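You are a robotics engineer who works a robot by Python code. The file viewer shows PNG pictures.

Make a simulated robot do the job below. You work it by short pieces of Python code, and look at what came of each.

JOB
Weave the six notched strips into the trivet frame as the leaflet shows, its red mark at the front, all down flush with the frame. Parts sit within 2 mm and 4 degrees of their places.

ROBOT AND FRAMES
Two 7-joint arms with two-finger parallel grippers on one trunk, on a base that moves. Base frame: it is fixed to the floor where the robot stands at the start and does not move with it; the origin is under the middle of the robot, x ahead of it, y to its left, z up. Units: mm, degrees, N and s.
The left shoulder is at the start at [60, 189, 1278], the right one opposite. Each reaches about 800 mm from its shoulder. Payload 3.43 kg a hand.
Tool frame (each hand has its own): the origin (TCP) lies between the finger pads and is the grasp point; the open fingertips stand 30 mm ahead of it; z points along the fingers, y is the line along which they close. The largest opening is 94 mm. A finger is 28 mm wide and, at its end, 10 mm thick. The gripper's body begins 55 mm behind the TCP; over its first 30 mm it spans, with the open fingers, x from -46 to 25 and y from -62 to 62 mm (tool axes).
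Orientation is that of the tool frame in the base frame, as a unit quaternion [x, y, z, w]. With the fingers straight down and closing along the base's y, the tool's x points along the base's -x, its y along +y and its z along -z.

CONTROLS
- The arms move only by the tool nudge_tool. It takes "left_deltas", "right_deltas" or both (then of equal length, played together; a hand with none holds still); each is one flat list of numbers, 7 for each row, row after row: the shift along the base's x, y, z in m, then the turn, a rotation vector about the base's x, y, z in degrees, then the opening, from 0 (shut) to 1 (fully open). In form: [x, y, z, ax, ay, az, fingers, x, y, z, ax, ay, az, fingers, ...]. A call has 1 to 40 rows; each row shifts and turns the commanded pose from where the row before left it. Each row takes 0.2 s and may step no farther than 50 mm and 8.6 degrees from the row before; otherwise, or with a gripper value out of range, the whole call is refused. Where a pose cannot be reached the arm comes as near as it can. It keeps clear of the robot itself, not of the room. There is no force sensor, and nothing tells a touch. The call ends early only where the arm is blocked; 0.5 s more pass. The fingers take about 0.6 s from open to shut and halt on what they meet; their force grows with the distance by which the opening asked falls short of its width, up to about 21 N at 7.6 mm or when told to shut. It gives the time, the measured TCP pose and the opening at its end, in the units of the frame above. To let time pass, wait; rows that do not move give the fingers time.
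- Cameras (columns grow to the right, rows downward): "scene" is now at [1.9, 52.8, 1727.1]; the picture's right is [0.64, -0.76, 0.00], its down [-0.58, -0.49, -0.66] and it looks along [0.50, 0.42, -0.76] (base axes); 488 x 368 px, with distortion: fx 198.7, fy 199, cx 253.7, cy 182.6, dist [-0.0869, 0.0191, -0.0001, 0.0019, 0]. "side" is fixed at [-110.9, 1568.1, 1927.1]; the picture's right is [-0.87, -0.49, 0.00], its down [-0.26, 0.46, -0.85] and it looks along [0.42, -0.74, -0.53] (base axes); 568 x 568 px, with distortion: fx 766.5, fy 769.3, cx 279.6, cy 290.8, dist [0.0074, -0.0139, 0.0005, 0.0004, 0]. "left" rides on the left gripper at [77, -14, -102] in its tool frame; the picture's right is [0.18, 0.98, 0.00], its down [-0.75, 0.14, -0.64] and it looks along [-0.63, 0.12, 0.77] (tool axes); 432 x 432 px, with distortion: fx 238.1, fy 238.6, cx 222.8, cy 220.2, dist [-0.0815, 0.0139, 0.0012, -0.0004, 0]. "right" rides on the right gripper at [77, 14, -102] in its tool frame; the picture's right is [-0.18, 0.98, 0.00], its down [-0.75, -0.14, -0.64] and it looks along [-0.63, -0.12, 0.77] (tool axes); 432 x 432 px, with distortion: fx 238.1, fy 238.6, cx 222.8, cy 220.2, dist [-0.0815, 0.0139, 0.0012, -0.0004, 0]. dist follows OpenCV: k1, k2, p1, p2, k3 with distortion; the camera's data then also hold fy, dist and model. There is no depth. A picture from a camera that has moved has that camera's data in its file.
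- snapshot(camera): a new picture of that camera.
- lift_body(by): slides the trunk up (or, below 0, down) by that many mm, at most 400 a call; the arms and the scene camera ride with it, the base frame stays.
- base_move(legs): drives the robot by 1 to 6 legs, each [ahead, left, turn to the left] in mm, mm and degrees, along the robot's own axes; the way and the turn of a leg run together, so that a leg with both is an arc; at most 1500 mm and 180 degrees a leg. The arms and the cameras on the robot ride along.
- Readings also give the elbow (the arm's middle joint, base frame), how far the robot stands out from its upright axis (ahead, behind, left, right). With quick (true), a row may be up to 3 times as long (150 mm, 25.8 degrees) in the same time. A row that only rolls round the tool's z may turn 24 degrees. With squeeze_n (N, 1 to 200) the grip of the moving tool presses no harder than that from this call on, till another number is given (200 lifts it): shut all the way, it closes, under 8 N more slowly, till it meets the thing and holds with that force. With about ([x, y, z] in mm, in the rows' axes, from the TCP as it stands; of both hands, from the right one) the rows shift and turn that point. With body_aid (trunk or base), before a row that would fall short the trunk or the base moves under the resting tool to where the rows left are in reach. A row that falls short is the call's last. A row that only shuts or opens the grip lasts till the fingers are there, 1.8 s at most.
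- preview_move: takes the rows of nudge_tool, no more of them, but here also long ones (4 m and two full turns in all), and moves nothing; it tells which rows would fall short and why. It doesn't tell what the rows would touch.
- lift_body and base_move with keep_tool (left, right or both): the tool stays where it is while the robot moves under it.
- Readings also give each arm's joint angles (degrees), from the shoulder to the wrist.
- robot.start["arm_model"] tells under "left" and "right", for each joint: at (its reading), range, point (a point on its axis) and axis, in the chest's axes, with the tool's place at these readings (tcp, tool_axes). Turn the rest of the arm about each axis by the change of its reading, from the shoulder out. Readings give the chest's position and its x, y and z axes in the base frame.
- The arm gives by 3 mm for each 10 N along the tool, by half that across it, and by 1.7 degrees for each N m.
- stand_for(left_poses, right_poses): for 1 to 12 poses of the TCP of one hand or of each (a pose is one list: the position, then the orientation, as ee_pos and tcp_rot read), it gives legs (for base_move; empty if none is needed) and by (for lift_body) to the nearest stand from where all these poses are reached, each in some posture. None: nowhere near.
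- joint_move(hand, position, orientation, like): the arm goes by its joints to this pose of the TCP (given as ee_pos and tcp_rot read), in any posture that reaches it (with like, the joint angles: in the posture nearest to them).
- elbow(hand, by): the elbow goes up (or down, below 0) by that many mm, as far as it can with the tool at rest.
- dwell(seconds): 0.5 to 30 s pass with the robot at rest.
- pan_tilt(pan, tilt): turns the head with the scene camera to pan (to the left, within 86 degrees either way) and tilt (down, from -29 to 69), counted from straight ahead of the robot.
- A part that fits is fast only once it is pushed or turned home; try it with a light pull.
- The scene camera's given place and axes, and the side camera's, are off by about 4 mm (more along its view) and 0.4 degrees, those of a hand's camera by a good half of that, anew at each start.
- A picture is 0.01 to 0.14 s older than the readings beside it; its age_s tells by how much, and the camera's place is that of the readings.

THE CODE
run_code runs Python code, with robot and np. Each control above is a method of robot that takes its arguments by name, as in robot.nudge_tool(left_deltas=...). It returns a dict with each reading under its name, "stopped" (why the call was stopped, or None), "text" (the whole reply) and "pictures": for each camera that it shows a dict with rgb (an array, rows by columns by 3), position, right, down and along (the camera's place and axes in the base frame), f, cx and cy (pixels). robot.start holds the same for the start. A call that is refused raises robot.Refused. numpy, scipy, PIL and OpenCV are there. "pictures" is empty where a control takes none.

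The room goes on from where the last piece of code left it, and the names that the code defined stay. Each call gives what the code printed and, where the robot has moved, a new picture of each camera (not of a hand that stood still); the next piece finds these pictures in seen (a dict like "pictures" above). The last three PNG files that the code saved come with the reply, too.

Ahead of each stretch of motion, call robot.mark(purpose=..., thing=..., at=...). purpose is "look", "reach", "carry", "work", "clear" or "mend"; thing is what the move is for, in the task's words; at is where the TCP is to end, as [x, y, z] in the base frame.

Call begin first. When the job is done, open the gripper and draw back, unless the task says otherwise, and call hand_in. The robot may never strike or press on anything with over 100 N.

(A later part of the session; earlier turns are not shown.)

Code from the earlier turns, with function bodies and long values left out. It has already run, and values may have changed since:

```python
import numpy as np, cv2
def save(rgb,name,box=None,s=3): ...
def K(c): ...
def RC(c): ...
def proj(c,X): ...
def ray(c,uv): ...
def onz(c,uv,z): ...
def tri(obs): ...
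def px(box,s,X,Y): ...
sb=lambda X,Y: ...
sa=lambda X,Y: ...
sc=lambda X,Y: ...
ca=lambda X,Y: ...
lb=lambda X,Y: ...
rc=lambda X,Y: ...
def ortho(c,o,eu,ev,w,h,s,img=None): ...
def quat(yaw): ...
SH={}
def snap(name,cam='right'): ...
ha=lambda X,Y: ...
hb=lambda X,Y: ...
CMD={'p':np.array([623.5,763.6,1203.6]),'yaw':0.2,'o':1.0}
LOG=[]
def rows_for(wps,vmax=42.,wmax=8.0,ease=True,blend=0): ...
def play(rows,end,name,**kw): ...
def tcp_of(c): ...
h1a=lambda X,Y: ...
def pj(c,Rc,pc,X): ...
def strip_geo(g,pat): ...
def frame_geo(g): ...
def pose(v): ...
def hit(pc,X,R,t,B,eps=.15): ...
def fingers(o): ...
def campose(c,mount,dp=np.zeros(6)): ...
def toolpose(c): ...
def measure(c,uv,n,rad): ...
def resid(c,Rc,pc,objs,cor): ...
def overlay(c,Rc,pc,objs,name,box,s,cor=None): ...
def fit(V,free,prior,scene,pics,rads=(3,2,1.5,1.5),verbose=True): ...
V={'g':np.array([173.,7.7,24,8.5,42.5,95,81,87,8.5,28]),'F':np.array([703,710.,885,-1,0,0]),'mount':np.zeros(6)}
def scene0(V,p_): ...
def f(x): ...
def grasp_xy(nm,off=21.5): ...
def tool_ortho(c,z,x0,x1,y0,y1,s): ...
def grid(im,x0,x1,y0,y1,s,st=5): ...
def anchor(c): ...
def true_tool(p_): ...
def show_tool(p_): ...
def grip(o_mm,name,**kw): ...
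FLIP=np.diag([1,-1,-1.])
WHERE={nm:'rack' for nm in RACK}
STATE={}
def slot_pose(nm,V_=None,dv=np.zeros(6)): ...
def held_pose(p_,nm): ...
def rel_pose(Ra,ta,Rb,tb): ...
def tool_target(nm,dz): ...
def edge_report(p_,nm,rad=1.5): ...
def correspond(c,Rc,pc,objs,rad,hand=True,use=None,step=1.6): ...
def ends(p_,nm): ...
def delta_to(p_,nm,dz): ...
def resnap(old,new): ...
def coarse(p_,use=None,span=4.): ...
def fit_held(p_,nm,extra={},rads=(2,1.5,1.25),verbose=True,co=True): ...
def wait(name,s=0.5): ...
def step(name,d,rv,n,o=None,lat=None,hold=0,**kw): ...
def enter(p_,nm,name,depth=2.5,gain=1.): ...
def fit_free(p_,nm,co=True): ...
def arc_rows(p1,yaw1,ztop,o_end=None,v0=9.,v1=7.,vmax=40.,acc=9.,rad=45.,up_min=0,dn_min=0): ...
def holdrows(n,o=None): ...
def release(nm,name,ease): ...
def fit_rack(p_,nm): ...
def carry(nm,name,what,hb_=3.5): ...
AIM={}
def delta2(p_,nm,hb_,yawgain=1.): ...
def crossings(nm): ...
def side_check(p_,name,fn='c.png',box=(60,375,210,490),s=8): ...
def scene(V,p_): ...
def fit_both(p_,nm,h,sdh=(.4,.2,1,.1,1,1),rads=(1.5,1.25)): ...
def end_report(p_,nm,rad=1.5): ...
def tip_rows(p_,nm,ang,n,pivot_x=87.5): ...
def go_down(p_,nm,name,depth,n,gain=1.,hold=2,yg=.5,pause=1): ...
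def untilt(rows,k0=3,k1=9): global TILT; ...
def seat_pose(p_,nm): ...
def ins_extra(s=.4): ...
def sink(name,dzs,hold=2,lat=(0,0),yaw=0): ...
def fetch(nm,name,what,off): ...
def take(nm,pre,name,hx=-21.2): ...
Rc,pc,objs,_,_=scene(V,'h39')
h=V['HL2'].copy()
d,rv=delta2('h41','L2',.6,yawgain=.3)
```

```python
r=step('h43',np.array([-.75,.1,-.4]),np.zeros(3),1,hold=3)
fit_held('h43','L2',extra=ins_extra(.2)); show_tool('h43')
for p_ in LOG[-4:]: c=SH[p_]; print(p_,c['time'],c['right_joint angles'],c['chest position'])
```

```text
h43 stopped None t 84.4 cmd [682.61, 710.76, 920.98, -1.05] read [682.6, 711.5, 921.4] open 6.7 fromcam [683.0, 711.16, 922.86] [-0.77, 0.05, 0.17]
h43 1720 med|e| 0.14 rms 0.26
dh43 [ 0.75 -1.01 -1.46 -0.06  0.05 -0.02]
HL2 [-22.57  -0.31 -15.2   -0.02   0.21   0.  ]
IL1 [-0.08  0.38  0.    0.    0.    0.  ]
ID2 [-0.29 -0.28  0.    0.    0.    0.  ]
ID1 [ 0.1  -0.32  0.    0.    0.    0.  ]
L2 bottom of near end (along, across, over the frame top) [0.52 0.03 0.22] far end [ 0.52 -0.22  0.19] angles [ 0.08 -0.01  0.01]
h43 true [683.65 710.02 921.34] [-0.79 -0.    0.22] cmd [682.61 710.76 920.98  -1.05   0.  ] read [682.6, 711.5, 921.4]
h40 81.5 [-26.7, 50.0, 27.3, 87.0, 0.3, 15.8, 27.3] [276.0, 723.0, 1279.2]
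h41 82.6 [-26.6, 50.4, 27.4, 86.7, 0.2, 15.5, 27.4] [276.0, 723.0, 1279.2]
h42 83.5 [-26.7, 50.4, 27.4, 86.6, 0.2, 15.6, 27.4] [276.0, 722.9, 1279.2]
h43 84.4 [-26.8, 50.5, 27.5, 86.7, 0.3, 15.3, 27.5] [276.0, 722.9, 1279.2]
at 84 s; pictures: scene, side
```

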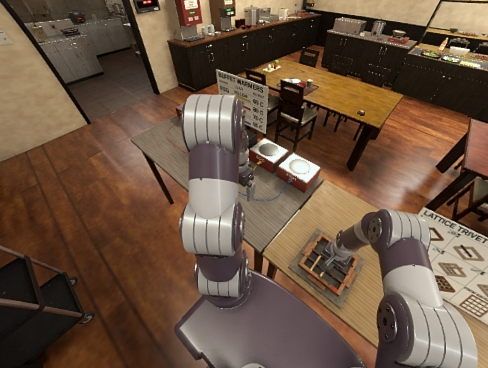

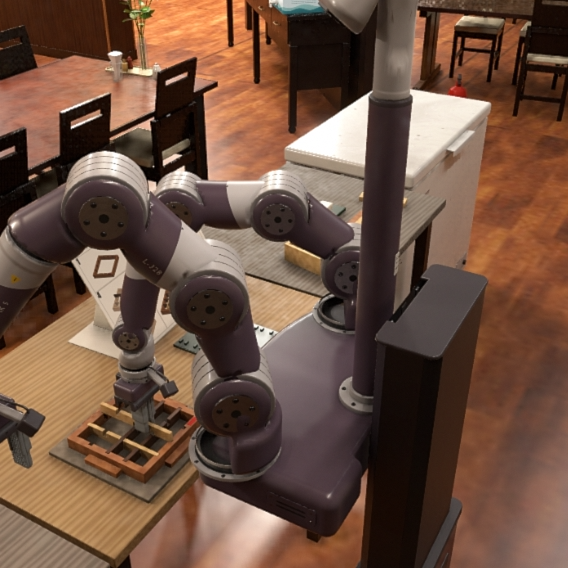

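```python
rows=[.15e-3,-.05e-3,-.6e-3,0,0,0,0, .15e-3,0,-.9e-3,0,0,0,0, 0,0,-1.5e-3,0,0,0,0]+holdrows(2)
r=play([float(x) for x in rows],np.r_[CMD['p']+[.3,-.05,-3],CMD['yaw'],0],'h44')
h=V['HL2'].copy(); h[3]=0
fit_both('h44','L2',h,sdh=(.3,.2,.4,.1,.5,1),rads=(2,1.5,1.25)); crossings('L2')
```

```text
h44 stopped None t 85.5 cmd [682.91, 710.71, 917.98, -1.05] read [683.8, 710.4, 919.1] open 6.7 fromcam [683.47, 710.8, 919.28] [-0.82, 0.0, 0.24]
h44 1722 med|e| 0.14 rms 0.25
s44 468 med|e| 0.08 rms 0.15
held [-22.5   -0.32 -14.81  -0.06   0.17   0.  ] {'L1': array([-0.11,  0.33]), 'D2': array([-0.34, -0.28]), 'D1': array([ 0.08, -0.32])}
h44 true [684.32 709.54 918.74] [-0.81 -0.    0.25] cmd [682.91 710.71 917.98  -1.05   0.  ] read [683.8, 710.4, 919.1]
L2 bottom of near end (along, across, over the frame top) [-0.05  0.39 -1.89] far end [-0.05  0.35 -2.14] angles [ 0.01 -0.08  0.01]
crossings {'D2': array([-0.28,  0.34]), 'D1': array([-0.32, -0.08])}
at 86 s; pictures: scene, side
```

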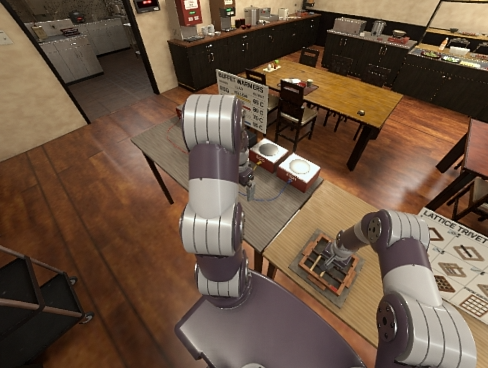

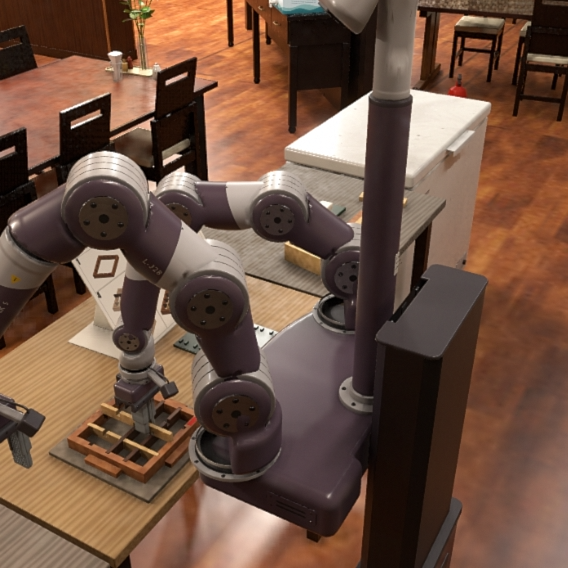

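```python
r=sink('h45',[2,3,2.3],lat=(0.0,.25))
h=V['HL2'].copy(); h[3]=0
fit_both('h45','L2',h,sdh=(.3,.2,.4,.1,.5,1),rads=(2,1.5,1.25)); crossings('L2')
Rc,pc,objs,_,_=scene(V,'h45'); overlay(SH['h45'],Rc,pc,objs,'a.png',(140,40,310,220),6)
```

```text
h45 stopped None t 87.0 cmd [682.91, 710.96, 910.68, -1.05] read [681.6, 711.0, 911.7] open 6.7 fromcam [683.06, 710.7, 911.65] [-0.75, -0.06, 0.2]
h45 1745 med|e| 0.15 rms 0.25
s45 454 med|e| 0.08 rms 0.15
held [-22.46  -0.34 -14.69  -0.06   0.14   0.  ] {'L1': array([-0.11,  0.29]), 'D2': array([-0.26, -0.28]), 'D1': array([ 0.16, -0.31])}
h45 true [683.71 709.79 911.55] [-0.84 -0.04  0.24] cmd [682.91 710.96 910.68  -1.05   0.  ] read [681.6, 711.0, 911.7]
L2 bottom of near end (along, across, over the frame top) [ 0.59  0.13 -8.95] far end [ 0.59  0.16 -9.23] angles [-0.01 -0.09  0.05]
crossings {'D2': array([-0.28,  0.26]), 'D1': array([-0.31, -0.16])}
at 87 s; pictures: scene, right, side, a.png
```

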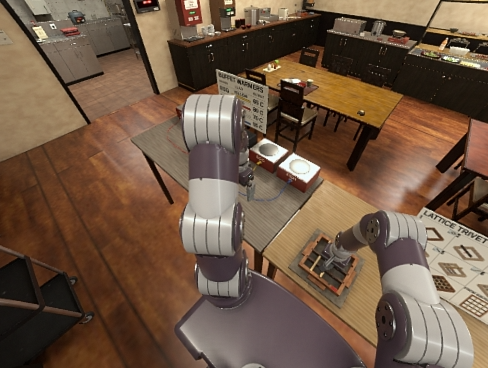

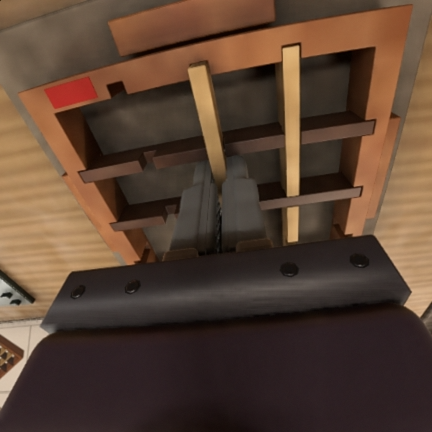

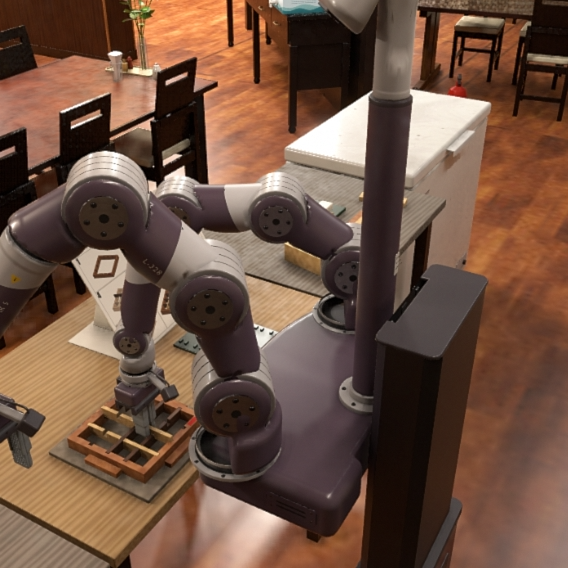

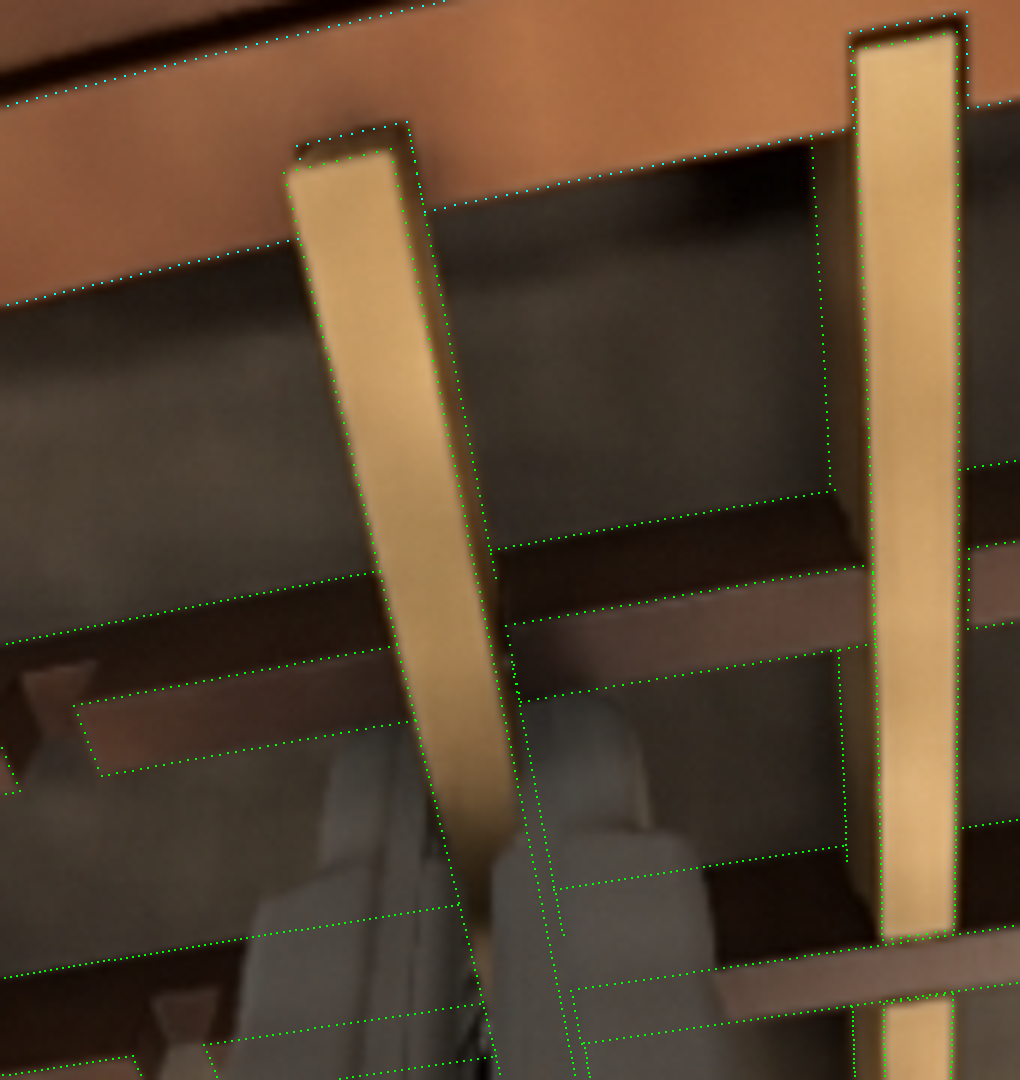

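```python
r=step('h46',np.array([.8,.05,-.9]),np.zeros(3),1,hold=3)
h=V['HL2'].copy(); h[3]=0
fit_both('h46','L2',h,sdh=(.3,.2,.2,.1,.3,1),rads=(2,1.5,1.25)); crossings('L2')
```

```text
h46 stopped None t 87.9 cmd [683.71, 711.01, 909.78, -1.05] read [682.7, 711.1, 911.4] open 6.7 fromcam [682.57, 710.37, 910.79] [-0.84, -0.11, 0.18]
h46 1733 med|e| 0.15 rms 0.27
s46 453 med|e| 0.08 rms 0.15
held [-22.43  -0.35 -14.66  -0.05   0.13   0.  ] {'L1': array([-0.1 ,  0.32]), 'D2': array([-0.24, -0.29]), 'D1': array([ 0.1 , -0.31])}
h46 true [683.88 710.05 910.74] [-0.85 -0.04  0.22] cmd [683.71 711.01 909.78  -1.05   0.  ] read [682.7, 711.1, 911.4]
L2 bottom of near end (along, across, over the frame top) [ 0.46 -0.14 -9.72] far end [  0.46  -0.11 -10.  ] angles [-0.01 -0.09  0.05]
crossings {'D2': array([-0.29,  0.24]), 'D1': array([-0.31, -0.1 ])}
at 88 s; pictures: scene, side
```

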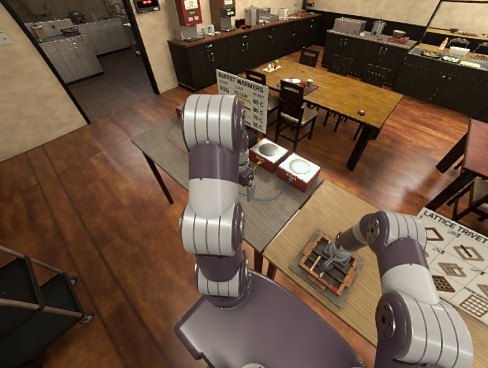

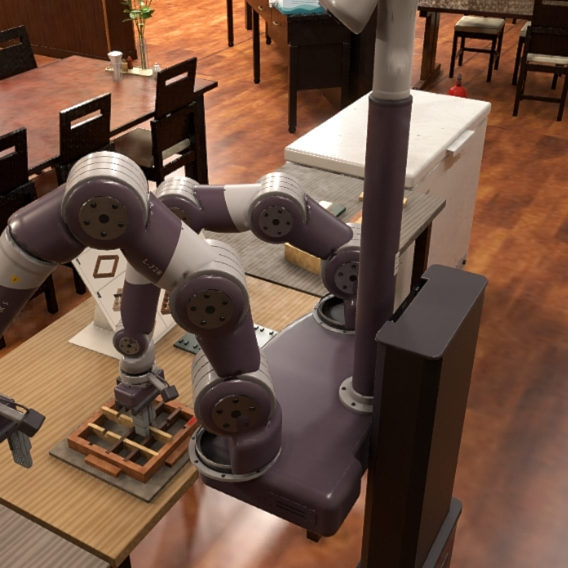

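```python
r=sink('h47',[.7,.8,1.,1.],lat=(.4,-.15))
h=V['HL2'].copy(); h[3]=0
fit_both('h47','L2',h,sdh=(.3,.2,.5,.1,.5,1),rads=(2,1.5,1.25)); crossings('L2')
```

```text
h47 stopped None t 89.6 cmd [684.11, 710.86, 906.28, -1.05] read [683.3, 710.2, 906.8] open 6.7 fromcam [683.51, 710.54, 906.24] [-0.74, 0.24, -0.0]
h47 1779 med|e| 0.15 rms 0.26
s47 446 med|e| 0.08 rms 0.16
held [-22.39  -0.33 -14.55  -0.03   0.34   0.  ] {'L1': array([-0.09,  0.41]), 'D2': array([-0.23, -0.3 ]), 'D1': array([ 0.11, -0.31])}
h47 true [684.21 709.51 906.92] [-0.78  0.23  0.01] cmd [684.11 710.86 906.28  -1.05   0.  ] read [683.3, 710.2, 906.8]
L2 bottom of near end (along, across, over the frame top) [ -0.06   0.34 -13.99] far end [ -0.06   0.13 -12.97] angles [ 0.07  0.33 -0.23]
crossings {'D2': array([-0.3 ,  0.23]), 'D1': array([-0.31, -0.11])}
at 90 s; pictures: scene, right, side
```

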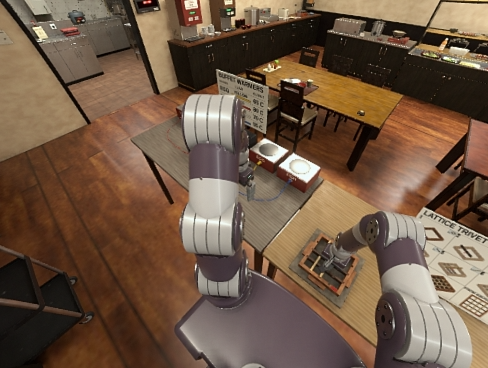

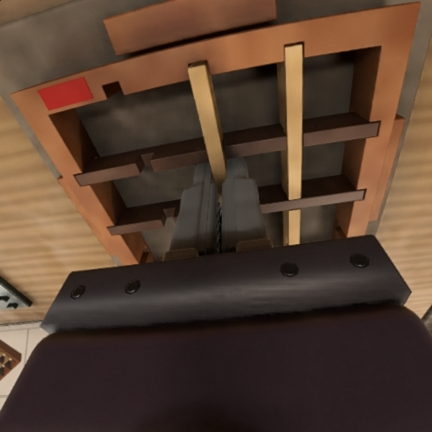

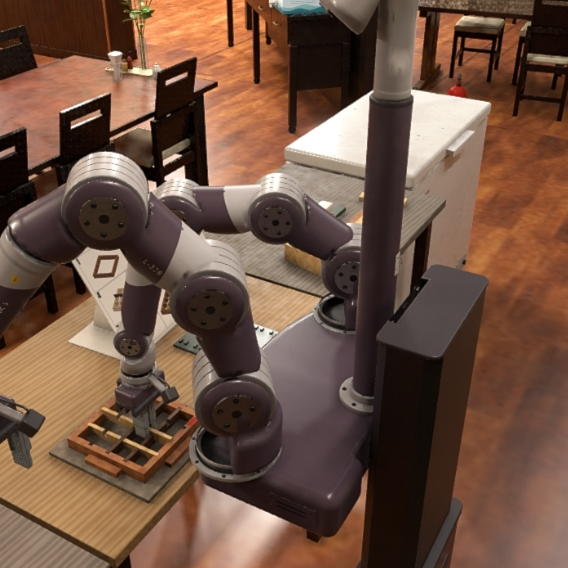

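```python
robot.mark(purpose="work",thing="press the second light strip home",at=[684.2,709.7,899.1])
r=step('h48',np.array([0,.1,-7.9-2.0]),np.zeros(3),4,hold=2)
h=V['HL2'].copy(); h[3]=0
fit_both('h48','L2',h,sdh=(.3,.2,.4,.1,.5,1),rads=(2,1.5,1.25))
save(SH['h48']['rgb'],'a.png',(60,30,400,230),4); save(SH['s48']['rgb'],'b.png',(60,375,210,490),8)
```

```text
h48 stopped None t 90.9 cmd [684.11, 710.96, 896.38, -1.05] read [683.2, 711.2, 900.1] open 6.6 fromcam [683.34, 712.84, 900.26] [-0.71, 0.11, 0.38]
h48 1793 med|e| 0.15 rms 0.28
s48 443 med|e| 0.09 rms 0.15
held [-22.4   -0.32 -14.56  -0.04   0.49   0.  ] {'L1': array([-0.08,  0.33]), 'D2': array([-0.08, -0.26]), 'D1': array([ 0.13, -0.29])}
h48 true [684.44 710.12 899.18] [-0.86  0.04  0.39] cmd [684.11 710.96 896.38  -1.05   0.  ] read [683.2, 711.2, 900.1]
L2 bottom of near end (along, across, over the frame top) [ -0.09  -0.23 -21.52] far end [ -0.09  -0.21 -21.24] angles [-0.01  0.09 -0.03]
at 91 s; pictures: scene, right, side, a.png, b.png
```

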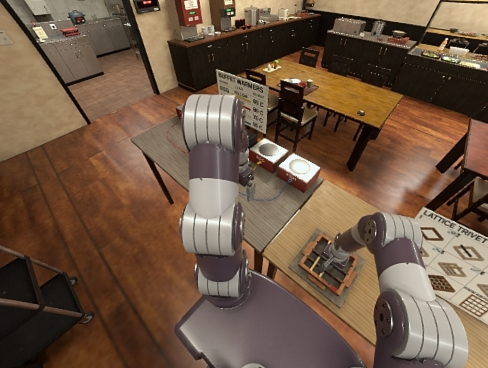

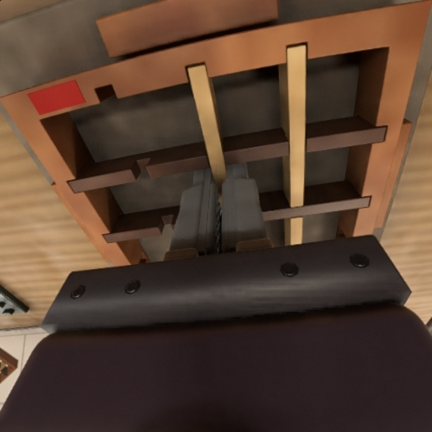

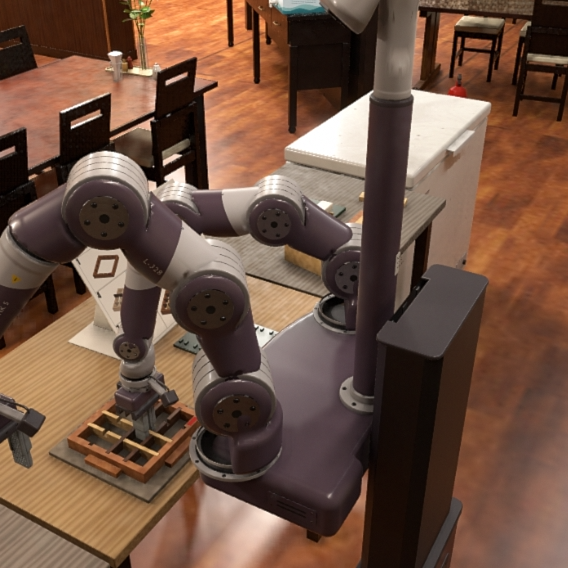

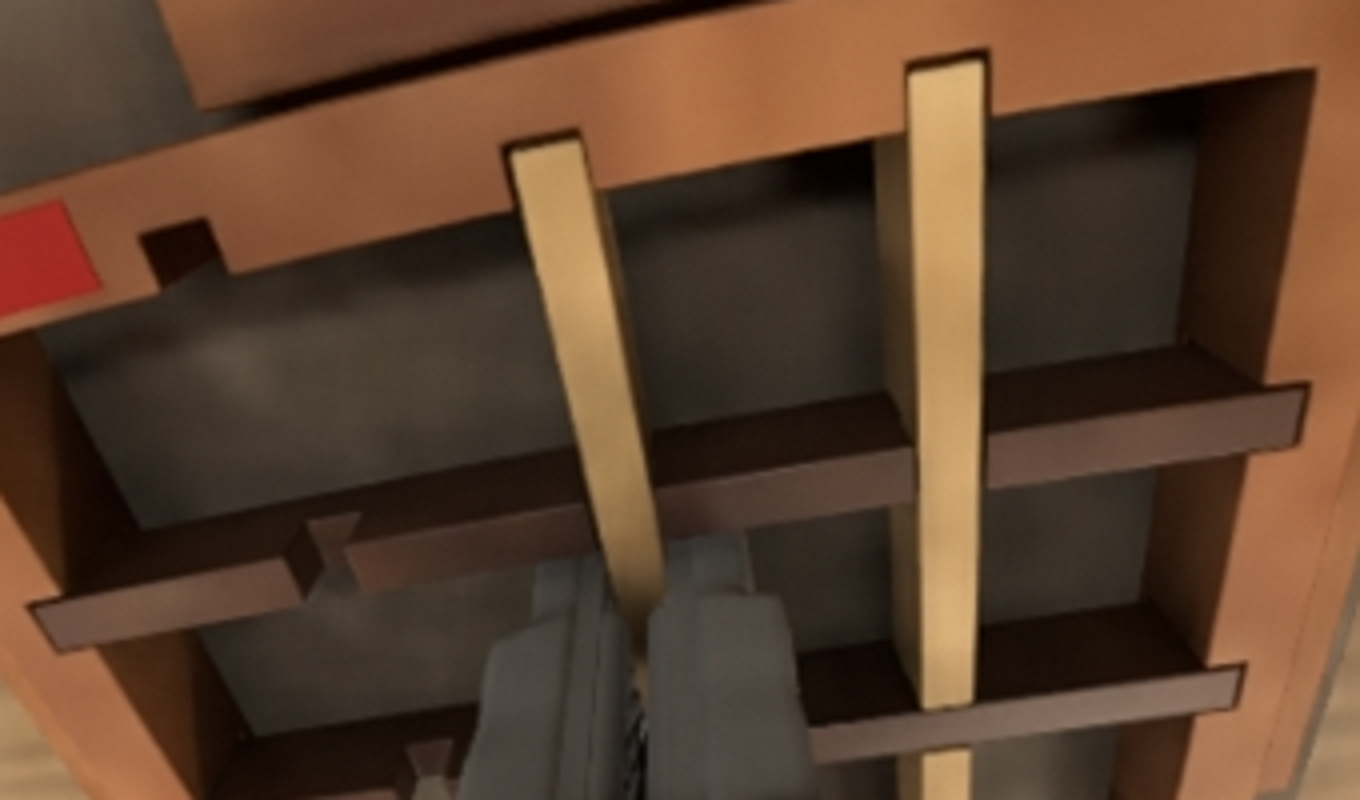

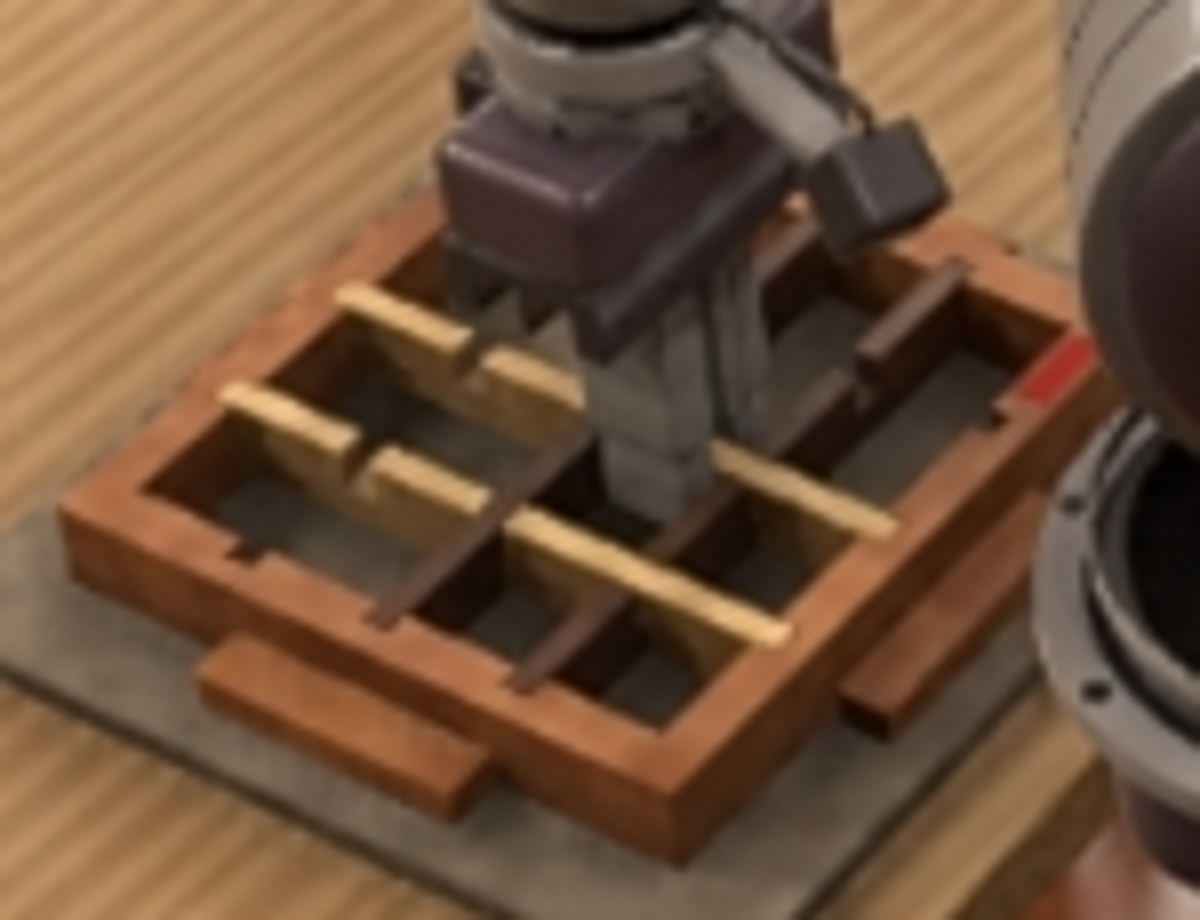

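```python
r=step('h49',np.array([0,-.8,2.3]),np.zeros(3),1,hold=2)
h=V['HL2'].copy(); h[3]=0
fit_both('h49','L2',h,sdh=(.3,.2,.4,.1,.5,1),rads=(2,1.5,1.25))
```

```text
h49 stopped None t 91.6 cmd [684.11, 710.16, 898.68, -1.05] read [683.1, 710.9, 900.1] open 6.6 fromcam [682.81, 710.8, 899.29] [-0.72, 0.21, 0.34]
h49 1766 med|e| 0.15 rms 0.27
s49 443 med|e| 0.09 rms 0.15
held [-22.4   -0.34 -14.6   -0.02   0.46   0.  ] {'L1': array([-0.08,  0.4 ]), 'D2': array([-0.03, -0.27]), 'D1': array([ 0.05, -0.29])}
h49 true [684.43 709.76 899.23] [-0.77  0.19  0.38] cmd [684.11 710.16 898.68  -1.05   0.  ] read [683.1, 710.9, 900.1]
L2 bottom of near end (along, across, over the frame top) [ -0.08   0.14 -21.49] far end [ -0.08  -0.16 -21.25] angles [ 0.1   0.08 -0.18]
at 92 s; pictures: scene, side
```

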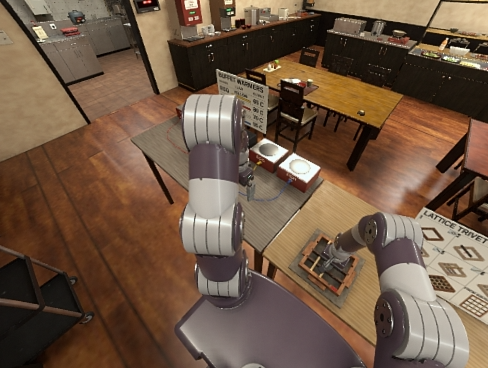

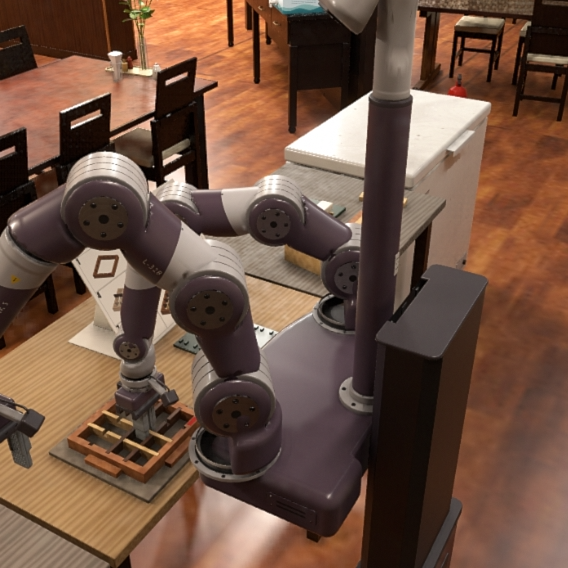

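```python
robot.mark(purpose="clear",thing="let go of the second light strip",at=[684.4,709.5,899.3])
r=play([0,-.35e-3,.1e-3,0,0,-.18,0]+holdrows(1)+[0,0,0,0,0,0,24/94.],np.r_[CMD['p']+[0,-.35,.1],CMD['yaw']-.18,24/94.],'h50')
WHERE['L2']='in'; V['IL2']=np.array([-.08,.15,0,0,0,0])
assert r['right_opening']>20
def fetch(nm,name,what,off):
    xy,yw=grasp_xy(nm,21.2); tgt=np.r_[xy,895.0]-off
    robot.mark(purpose="reach",thing=what,at=[float(x) for x in np.r_[xy,895.0]])
    rows,end=arc_rows(tgt,yw-.18,955,v0=7,up_min=22,dn_min=24); rows=untilt(rows); print(len(rows)//7,'rows')
    pv=robot.preview_move(right_deltas=rows)['text']; assert pv.startswith('every'),pv
    return play(rows+holdrows(3),end,name)
r=fetch('D3','h51',"the dark strip with two notches down and one up (step 6)",np.array([1.3,.5,.5]))
fit_rack('h51','D3')
Rc,pc,objs,_,_=scene(V,'h51'); overlay(SH['h51'],Rc,pc,objs,'a.png',(0,0,432,280),3.5)
save(snap('s51','side')['rgb'],'c.png',(40,370,235,510),6)
```

```text
h50 stopped None t 92.5 cmd [684.11, 709.81, 898.78, -1.23] read [685.0, 709.7, 898.9] open 24.1 fromcam [686.13, 710.5, 900.18] [-0.8, 0.15, 0.43]
20 rows
h51 stopped None t 97.8 cmd [600.08, 363.1, 894.5, -91.03] read [600.3, 361.1, 896.5] open 24.1 fromcam [601.82, 361.69, 894.41] [-90.91, 0.03, -0.19]
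h51 378 med|e| 0.08 rms 0.16
D3 in the tool [-20.43   0.94 -16.3   -0.01   0.02   0.1 ]
h51 true [602.22 362.77 895.01] [-90.86   0.01  -0.1 ] cmd [600.08 363.1  894.5  -91.03   0.26] read [600.3, 361.1, 896.5]
at 98 s; pictures: scene, right, side, a.png, c.png
```

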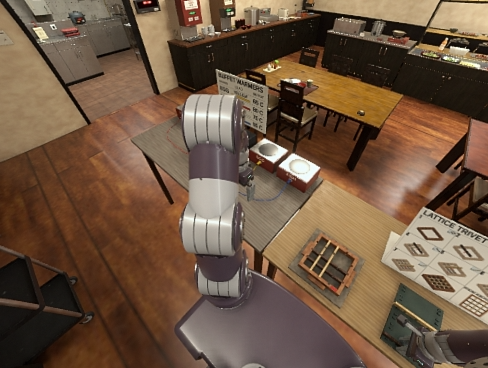

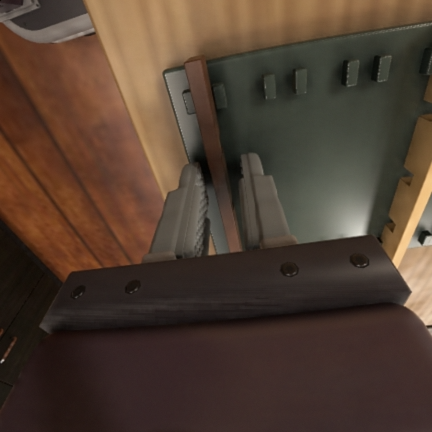

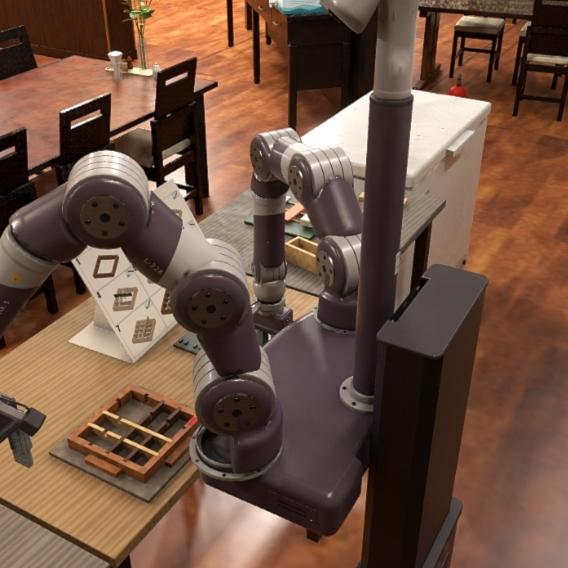

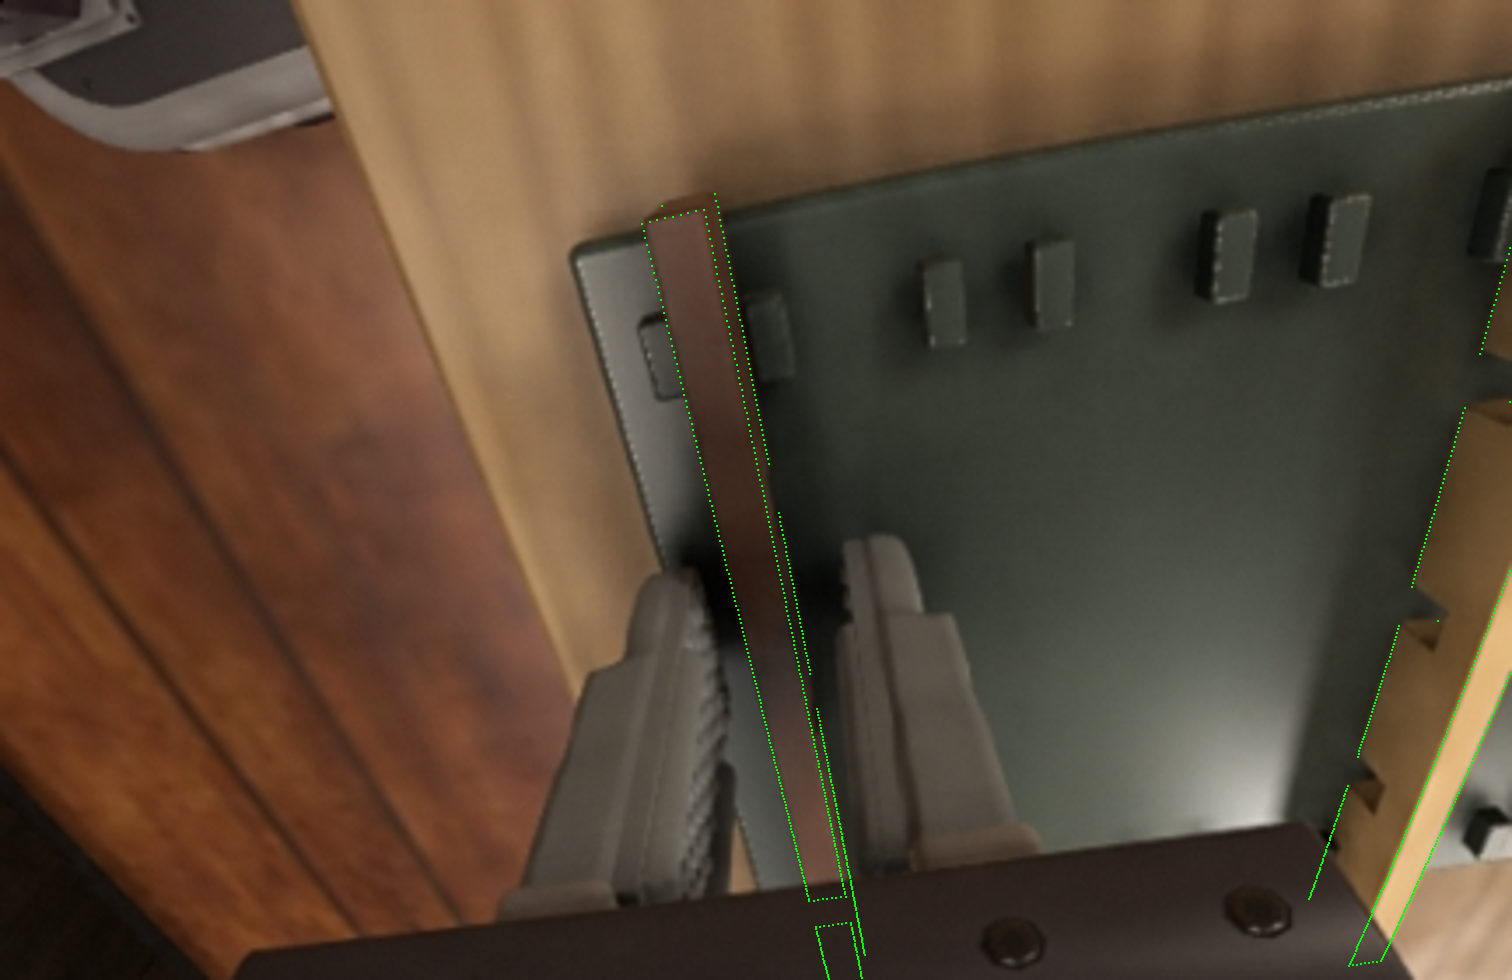

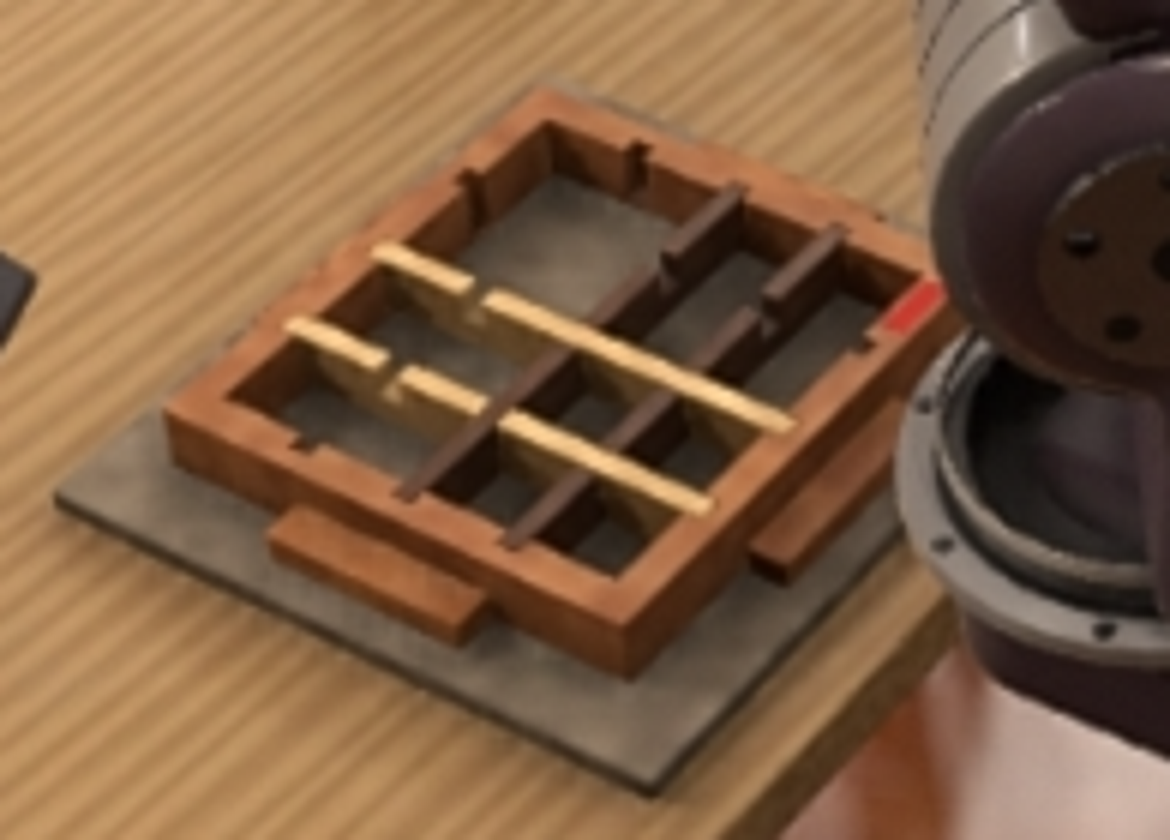

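```python
def take(nm,pre,name):
    h=fit_rack(pre,nm); Rt,pt=true_tool(pre); d=(Rt@FLIP)@np.array([(h[0]+21) if abs(h[0]+21)>1.3 else 0,(h[1]+.35)*.9,0]); d[2]=0; rows=[]
    if np.linalg.norm(d)>.7: rows=[*(d/1e3),0,0,0,20/94.]
    else: d=d*0
    print('shift',d)
    r=play([float(x) for x in rows+[0,0,0,0,0,0,0]],np.r_[CMD['p']+d,CMD['yaw'],0],name); assert 6<r['right_opening']<8.5, r['right_opening']
    old=V[nm].copy(); STATE[name]=dict(WHERE); coarse(name)
    fit(V,{'d'+name:range(6),nm:[0,1,3]},{'d'+name:(0,np.array([1.5,1.5,1.5,.12,.12,.15])),nm:(old,np.array([1,.5,1,.2,1,1]))},scene,[name],rads=(2.5,1.5,1.25))
    Rt,pt=true_tool(name); v=V[nm].copy(); v[2]=V['zr'][0]; h2=rel_pose(Rt@FLIP,pt,*pose(v)); V[nm]=old; print('held',h2)
    V['H'+nm]=np.array([h2[0],-.34,h[2],0,h[4],0]); WHERE[nm]='held'; STATE[name]=dict(WHERE); print('held',V['H'+nm])
    off=pt-CMD['p']; print('true-cmd',off); return off
off=take('D3','h51','h52')
OFFG=np.array([.4,-.7,.7])
r=carry('D3','h53',"the third dark strip to the back slots",hb_=2.8)
fit_held('h53','D3',extra=ins_extra()); show_tool('h53')
h=V['HD3'].copy(); h[3]=0; fit_both('h53','D3',h,sdh=(.2,.2,.5,.06,.3,1)); crossings('D3')
Rc,pc,objs,_,_=scene(V,'h53'); overlay(SH['h53'],Rc,pc,objs,'a.png',(0,0,432,280),3.5)
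for k in('L1','L2'): end_report('h53',k)
```

```text
h51 380 med|e| 0.08 rms 0.16
D3 in the tool [-20.44   0.95 -16.34  -0.01   0.02   0.1 ]
h51 true [602.19 362.73 895.04] [-90.86   0.01  -0.1 ] cmd [600.08 363.1  894.5  -91.03   0.26] read [600.3, 361.1, 896.5]
shift [-1.17  0.02  0.  ]
h52 stopped None t 98.6 cmd [598.91, 363.12, 894.5, -91.03] read [599.4, 362.6, 895.1] open 6.8 fromcam [599.45, 363.6, 894.47] [-90.87, -0.01, -0.18]
h52 233 med|e| 0.09 rms 0.17
held [-21.25  -0.44 -15.84  -0.01  -0.01   0.11]
held [-21.25  -0.34 -16.34   0.     0.02   0.  ]
true-cmd [1.15 0.46 0.03]
20 rows [749.3 731.2 924.3] [-90.89   0.02  -0.  ]
h53 stopped None t 104.3 cmd [749.3, 731.2, 924.3, -90.99] read [748.5, 730.9, 924.1] open 6.8 fromcam [750.65, 731.87, 925.33] [-90.92, 0.02, -0.16]
h53 1768 med|e| 0.14 rms 0.28
dh53 [-1.07 -1.59 -0.84  0.06 -0.11  0.07]
HD3 [-21.26  -0.26 -16.34   0.     0.02   0.  ]
IL1 [-0.32  0.27  0.    0.    0.    0.  ]
ID2 [ 0.09 -0.27  0.    0.    0.    0.  ]
ID1 [ 0.15 -0.2   0.    0.    0.    0.  ]
IL2 [-0.2  -0.01  0.    0.    0.    0.  ]
D3 bottom of near end (along, across, over the frame top) [-0.07 -0.22  2.27] far end [-0.07 -0.32  2.04] angles [ 0.03 -0.07 -0.27]
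h53 true [749.86 730.38 924.38] [-90.86   0.09  -0.27] cmd [749.3  731.2  924.3  -90.99   0.  ] read [748.5, 730.9, 924.1]
h53 1769 med|e| 0.14 rms 0.28
s53 585 med|e| 0.07 rms 0.16
held [-21.21  -0.32 -15.84   0.01  -0.01   0.  ] {'L1': array([-0.33,  0.27]), 'D2': array([ 0.08, -0.23]), 'D1': array([ 0.17, -0.2 ]), 'L2': array([-0.24,  0.  ])}
h53 true [749.85 730.39 924.41] [-90.86   0.08  -0.28] cmd [749.3  731.2  924.3  -90.99   0.  ] read [748.5, 730.9, 924.1]
D3 bottom of near end (along, across, over the frame top) [-0.01 -0.27  2.83] far end [-0.01 -0.4   2.55] angles [ 0.04 -0.09 -0.28]
crossings {'L1': array([-0.27, -0.33]), 'L2': array([-0.  , -0.24])}
h53 L1 ['-87.5:-0.41(19)', '-47.5:-0.27(18)', '-4.4:+0.01(18)', '4.4:+0.13(17)', '87.5:+0.24(17)']
h53 L2 ['-87.5:-0.09(11)', '87.5:+0.21(11)']
at 104 s; pictures: scene, right, side, a.png
```

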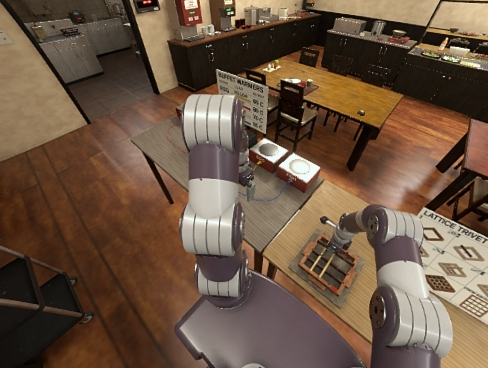

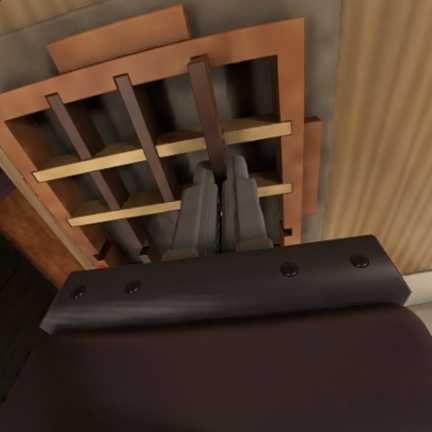

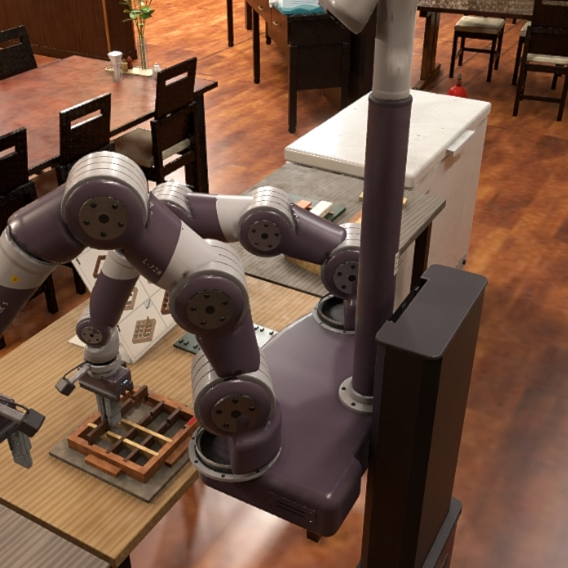

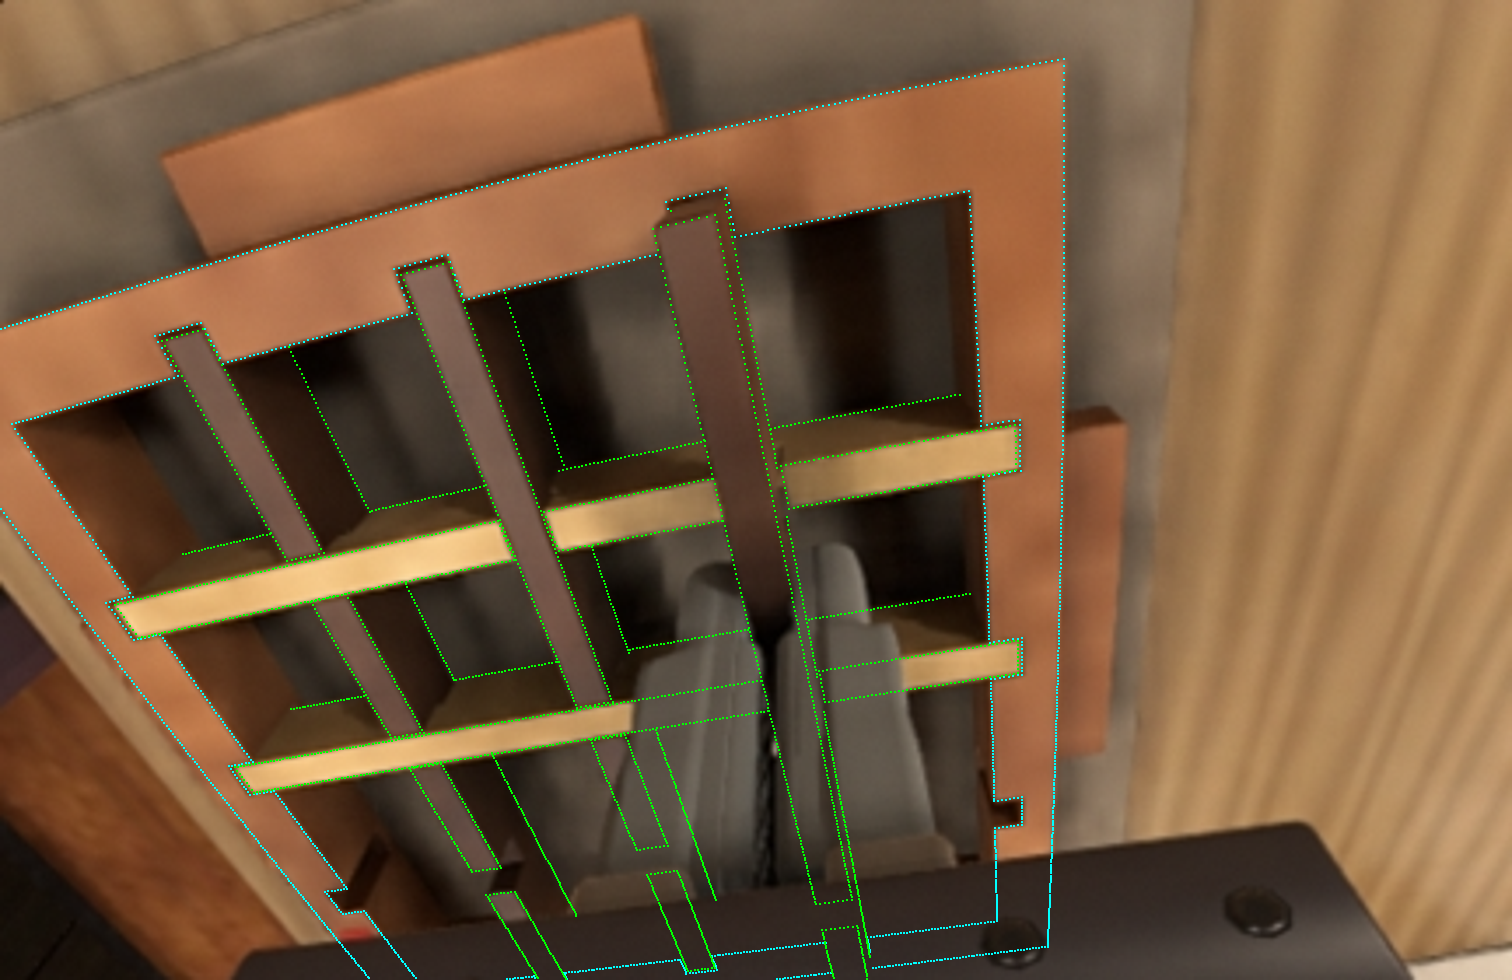

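```python
V['HD3'][3]=0
r=step('h54',np.array([-.25,0,-2.0]),np.zeros(3),2,lat=1,hold=3)
fit_held('h54','D3',extra=ins_extra(.2)); show_tool('h54')
```

```text
h54 stopped None t 105.4 cmd [749.05, 731.2, 922.3, -90.99] read [748.6, 731.1, 924.4] open 6.8 fromcam [750.03, 730.82, 923.43] [-90.78, 0.01, -0.21]
h54 1773 med|e| 0.14 rms 0.28
dh54 [-0.81 -0.93  0.08  0.04 -0.07 -0.08]
HD3 [-21.21  -0.31 -15.84  -0.    -0.01   0.  ]
IL1 [-0.32  0.25  0.    0.    0.    0.  ]
ID2 [ 0.09 -0.25  0.    0.    0.    0.  ]
ID1 [ 0.16 -0.19  0.    0.    0.    0.  ]
IL2 [-0.2  -0.04  0.    0.    0.    0.  ]
D3 bottom of near end (along, across, over the frame top) [-0.45  0.33  1.83] far end [-0.45  0.23  1.61] angles [ 0.03 -0.07 -0.28]
h54 true [749.25 729.98 923.43] [-90.85   0.05  -0.28] cmd [749.05 731.2  922.3  -90.99   0.  ] read [748.6, 731.1, 924.4]
at 105 s; pictures: scene, side
```

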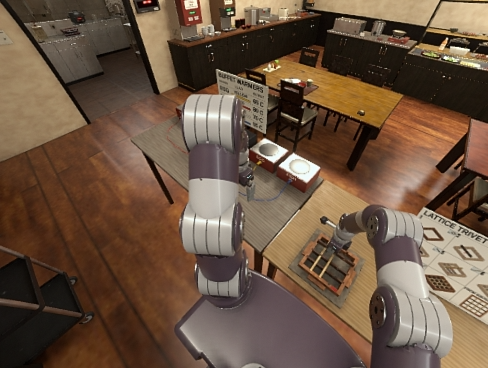

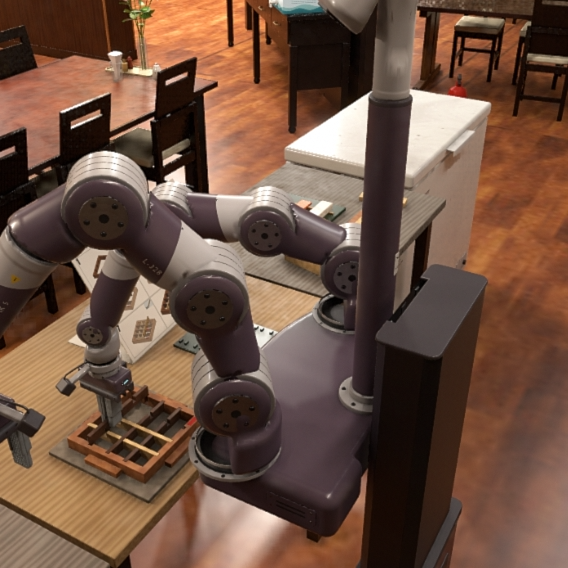

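```python
r=step('h55',np.array([.25,.35,-1.2]),np.zeros(3),1,hold=3)
fit_held('h55','D3',extra=ins_extra(.2)); show_tool('h55')
```

```text
h55 stopped None t 106.3 cmd [749.3, 731.55, 921.1, -90.99] read [747.4, 731.0, 921.8] open 6.8 fromcam [750.18, 729.44, 922.28] [-90.86, -0.05, -0.3]
h55 1779 med|e| 0.14 rms 0.29
dh55 [-1.52 -0.1  -0.6   0.14  0.   -0.  ]
HD3 [-21.2   -0.31 -15.84  -0.    -0.01   0.  ]
IL1 [-0.31  0.25  0.    0.    0.    0.  ]
ID2 [ 0.12 -0.24  0.    0.    0.    0.  ]
ID1 [ 0.18 -0.19  0.    0.    0.    0.  ]
IL2 [-0.26 -0.07  0.    0.    0.    0.  ]
D3 bottom of near end (along, across, over the frame top) [-0.82  0.89 -0.06] far end [-0.82  0.81 -0.39] angles [ 0.02 -0.11 -0.3 ]
h55 true [748.66 729.58 921.5 ] [-90.86   0.09  -0.3 ] cmd [749.3  731.55 921.1  -90.99   0.  ] read [747.4, 731.0, 921.8]
at 106 s; pictures: scene, side
```

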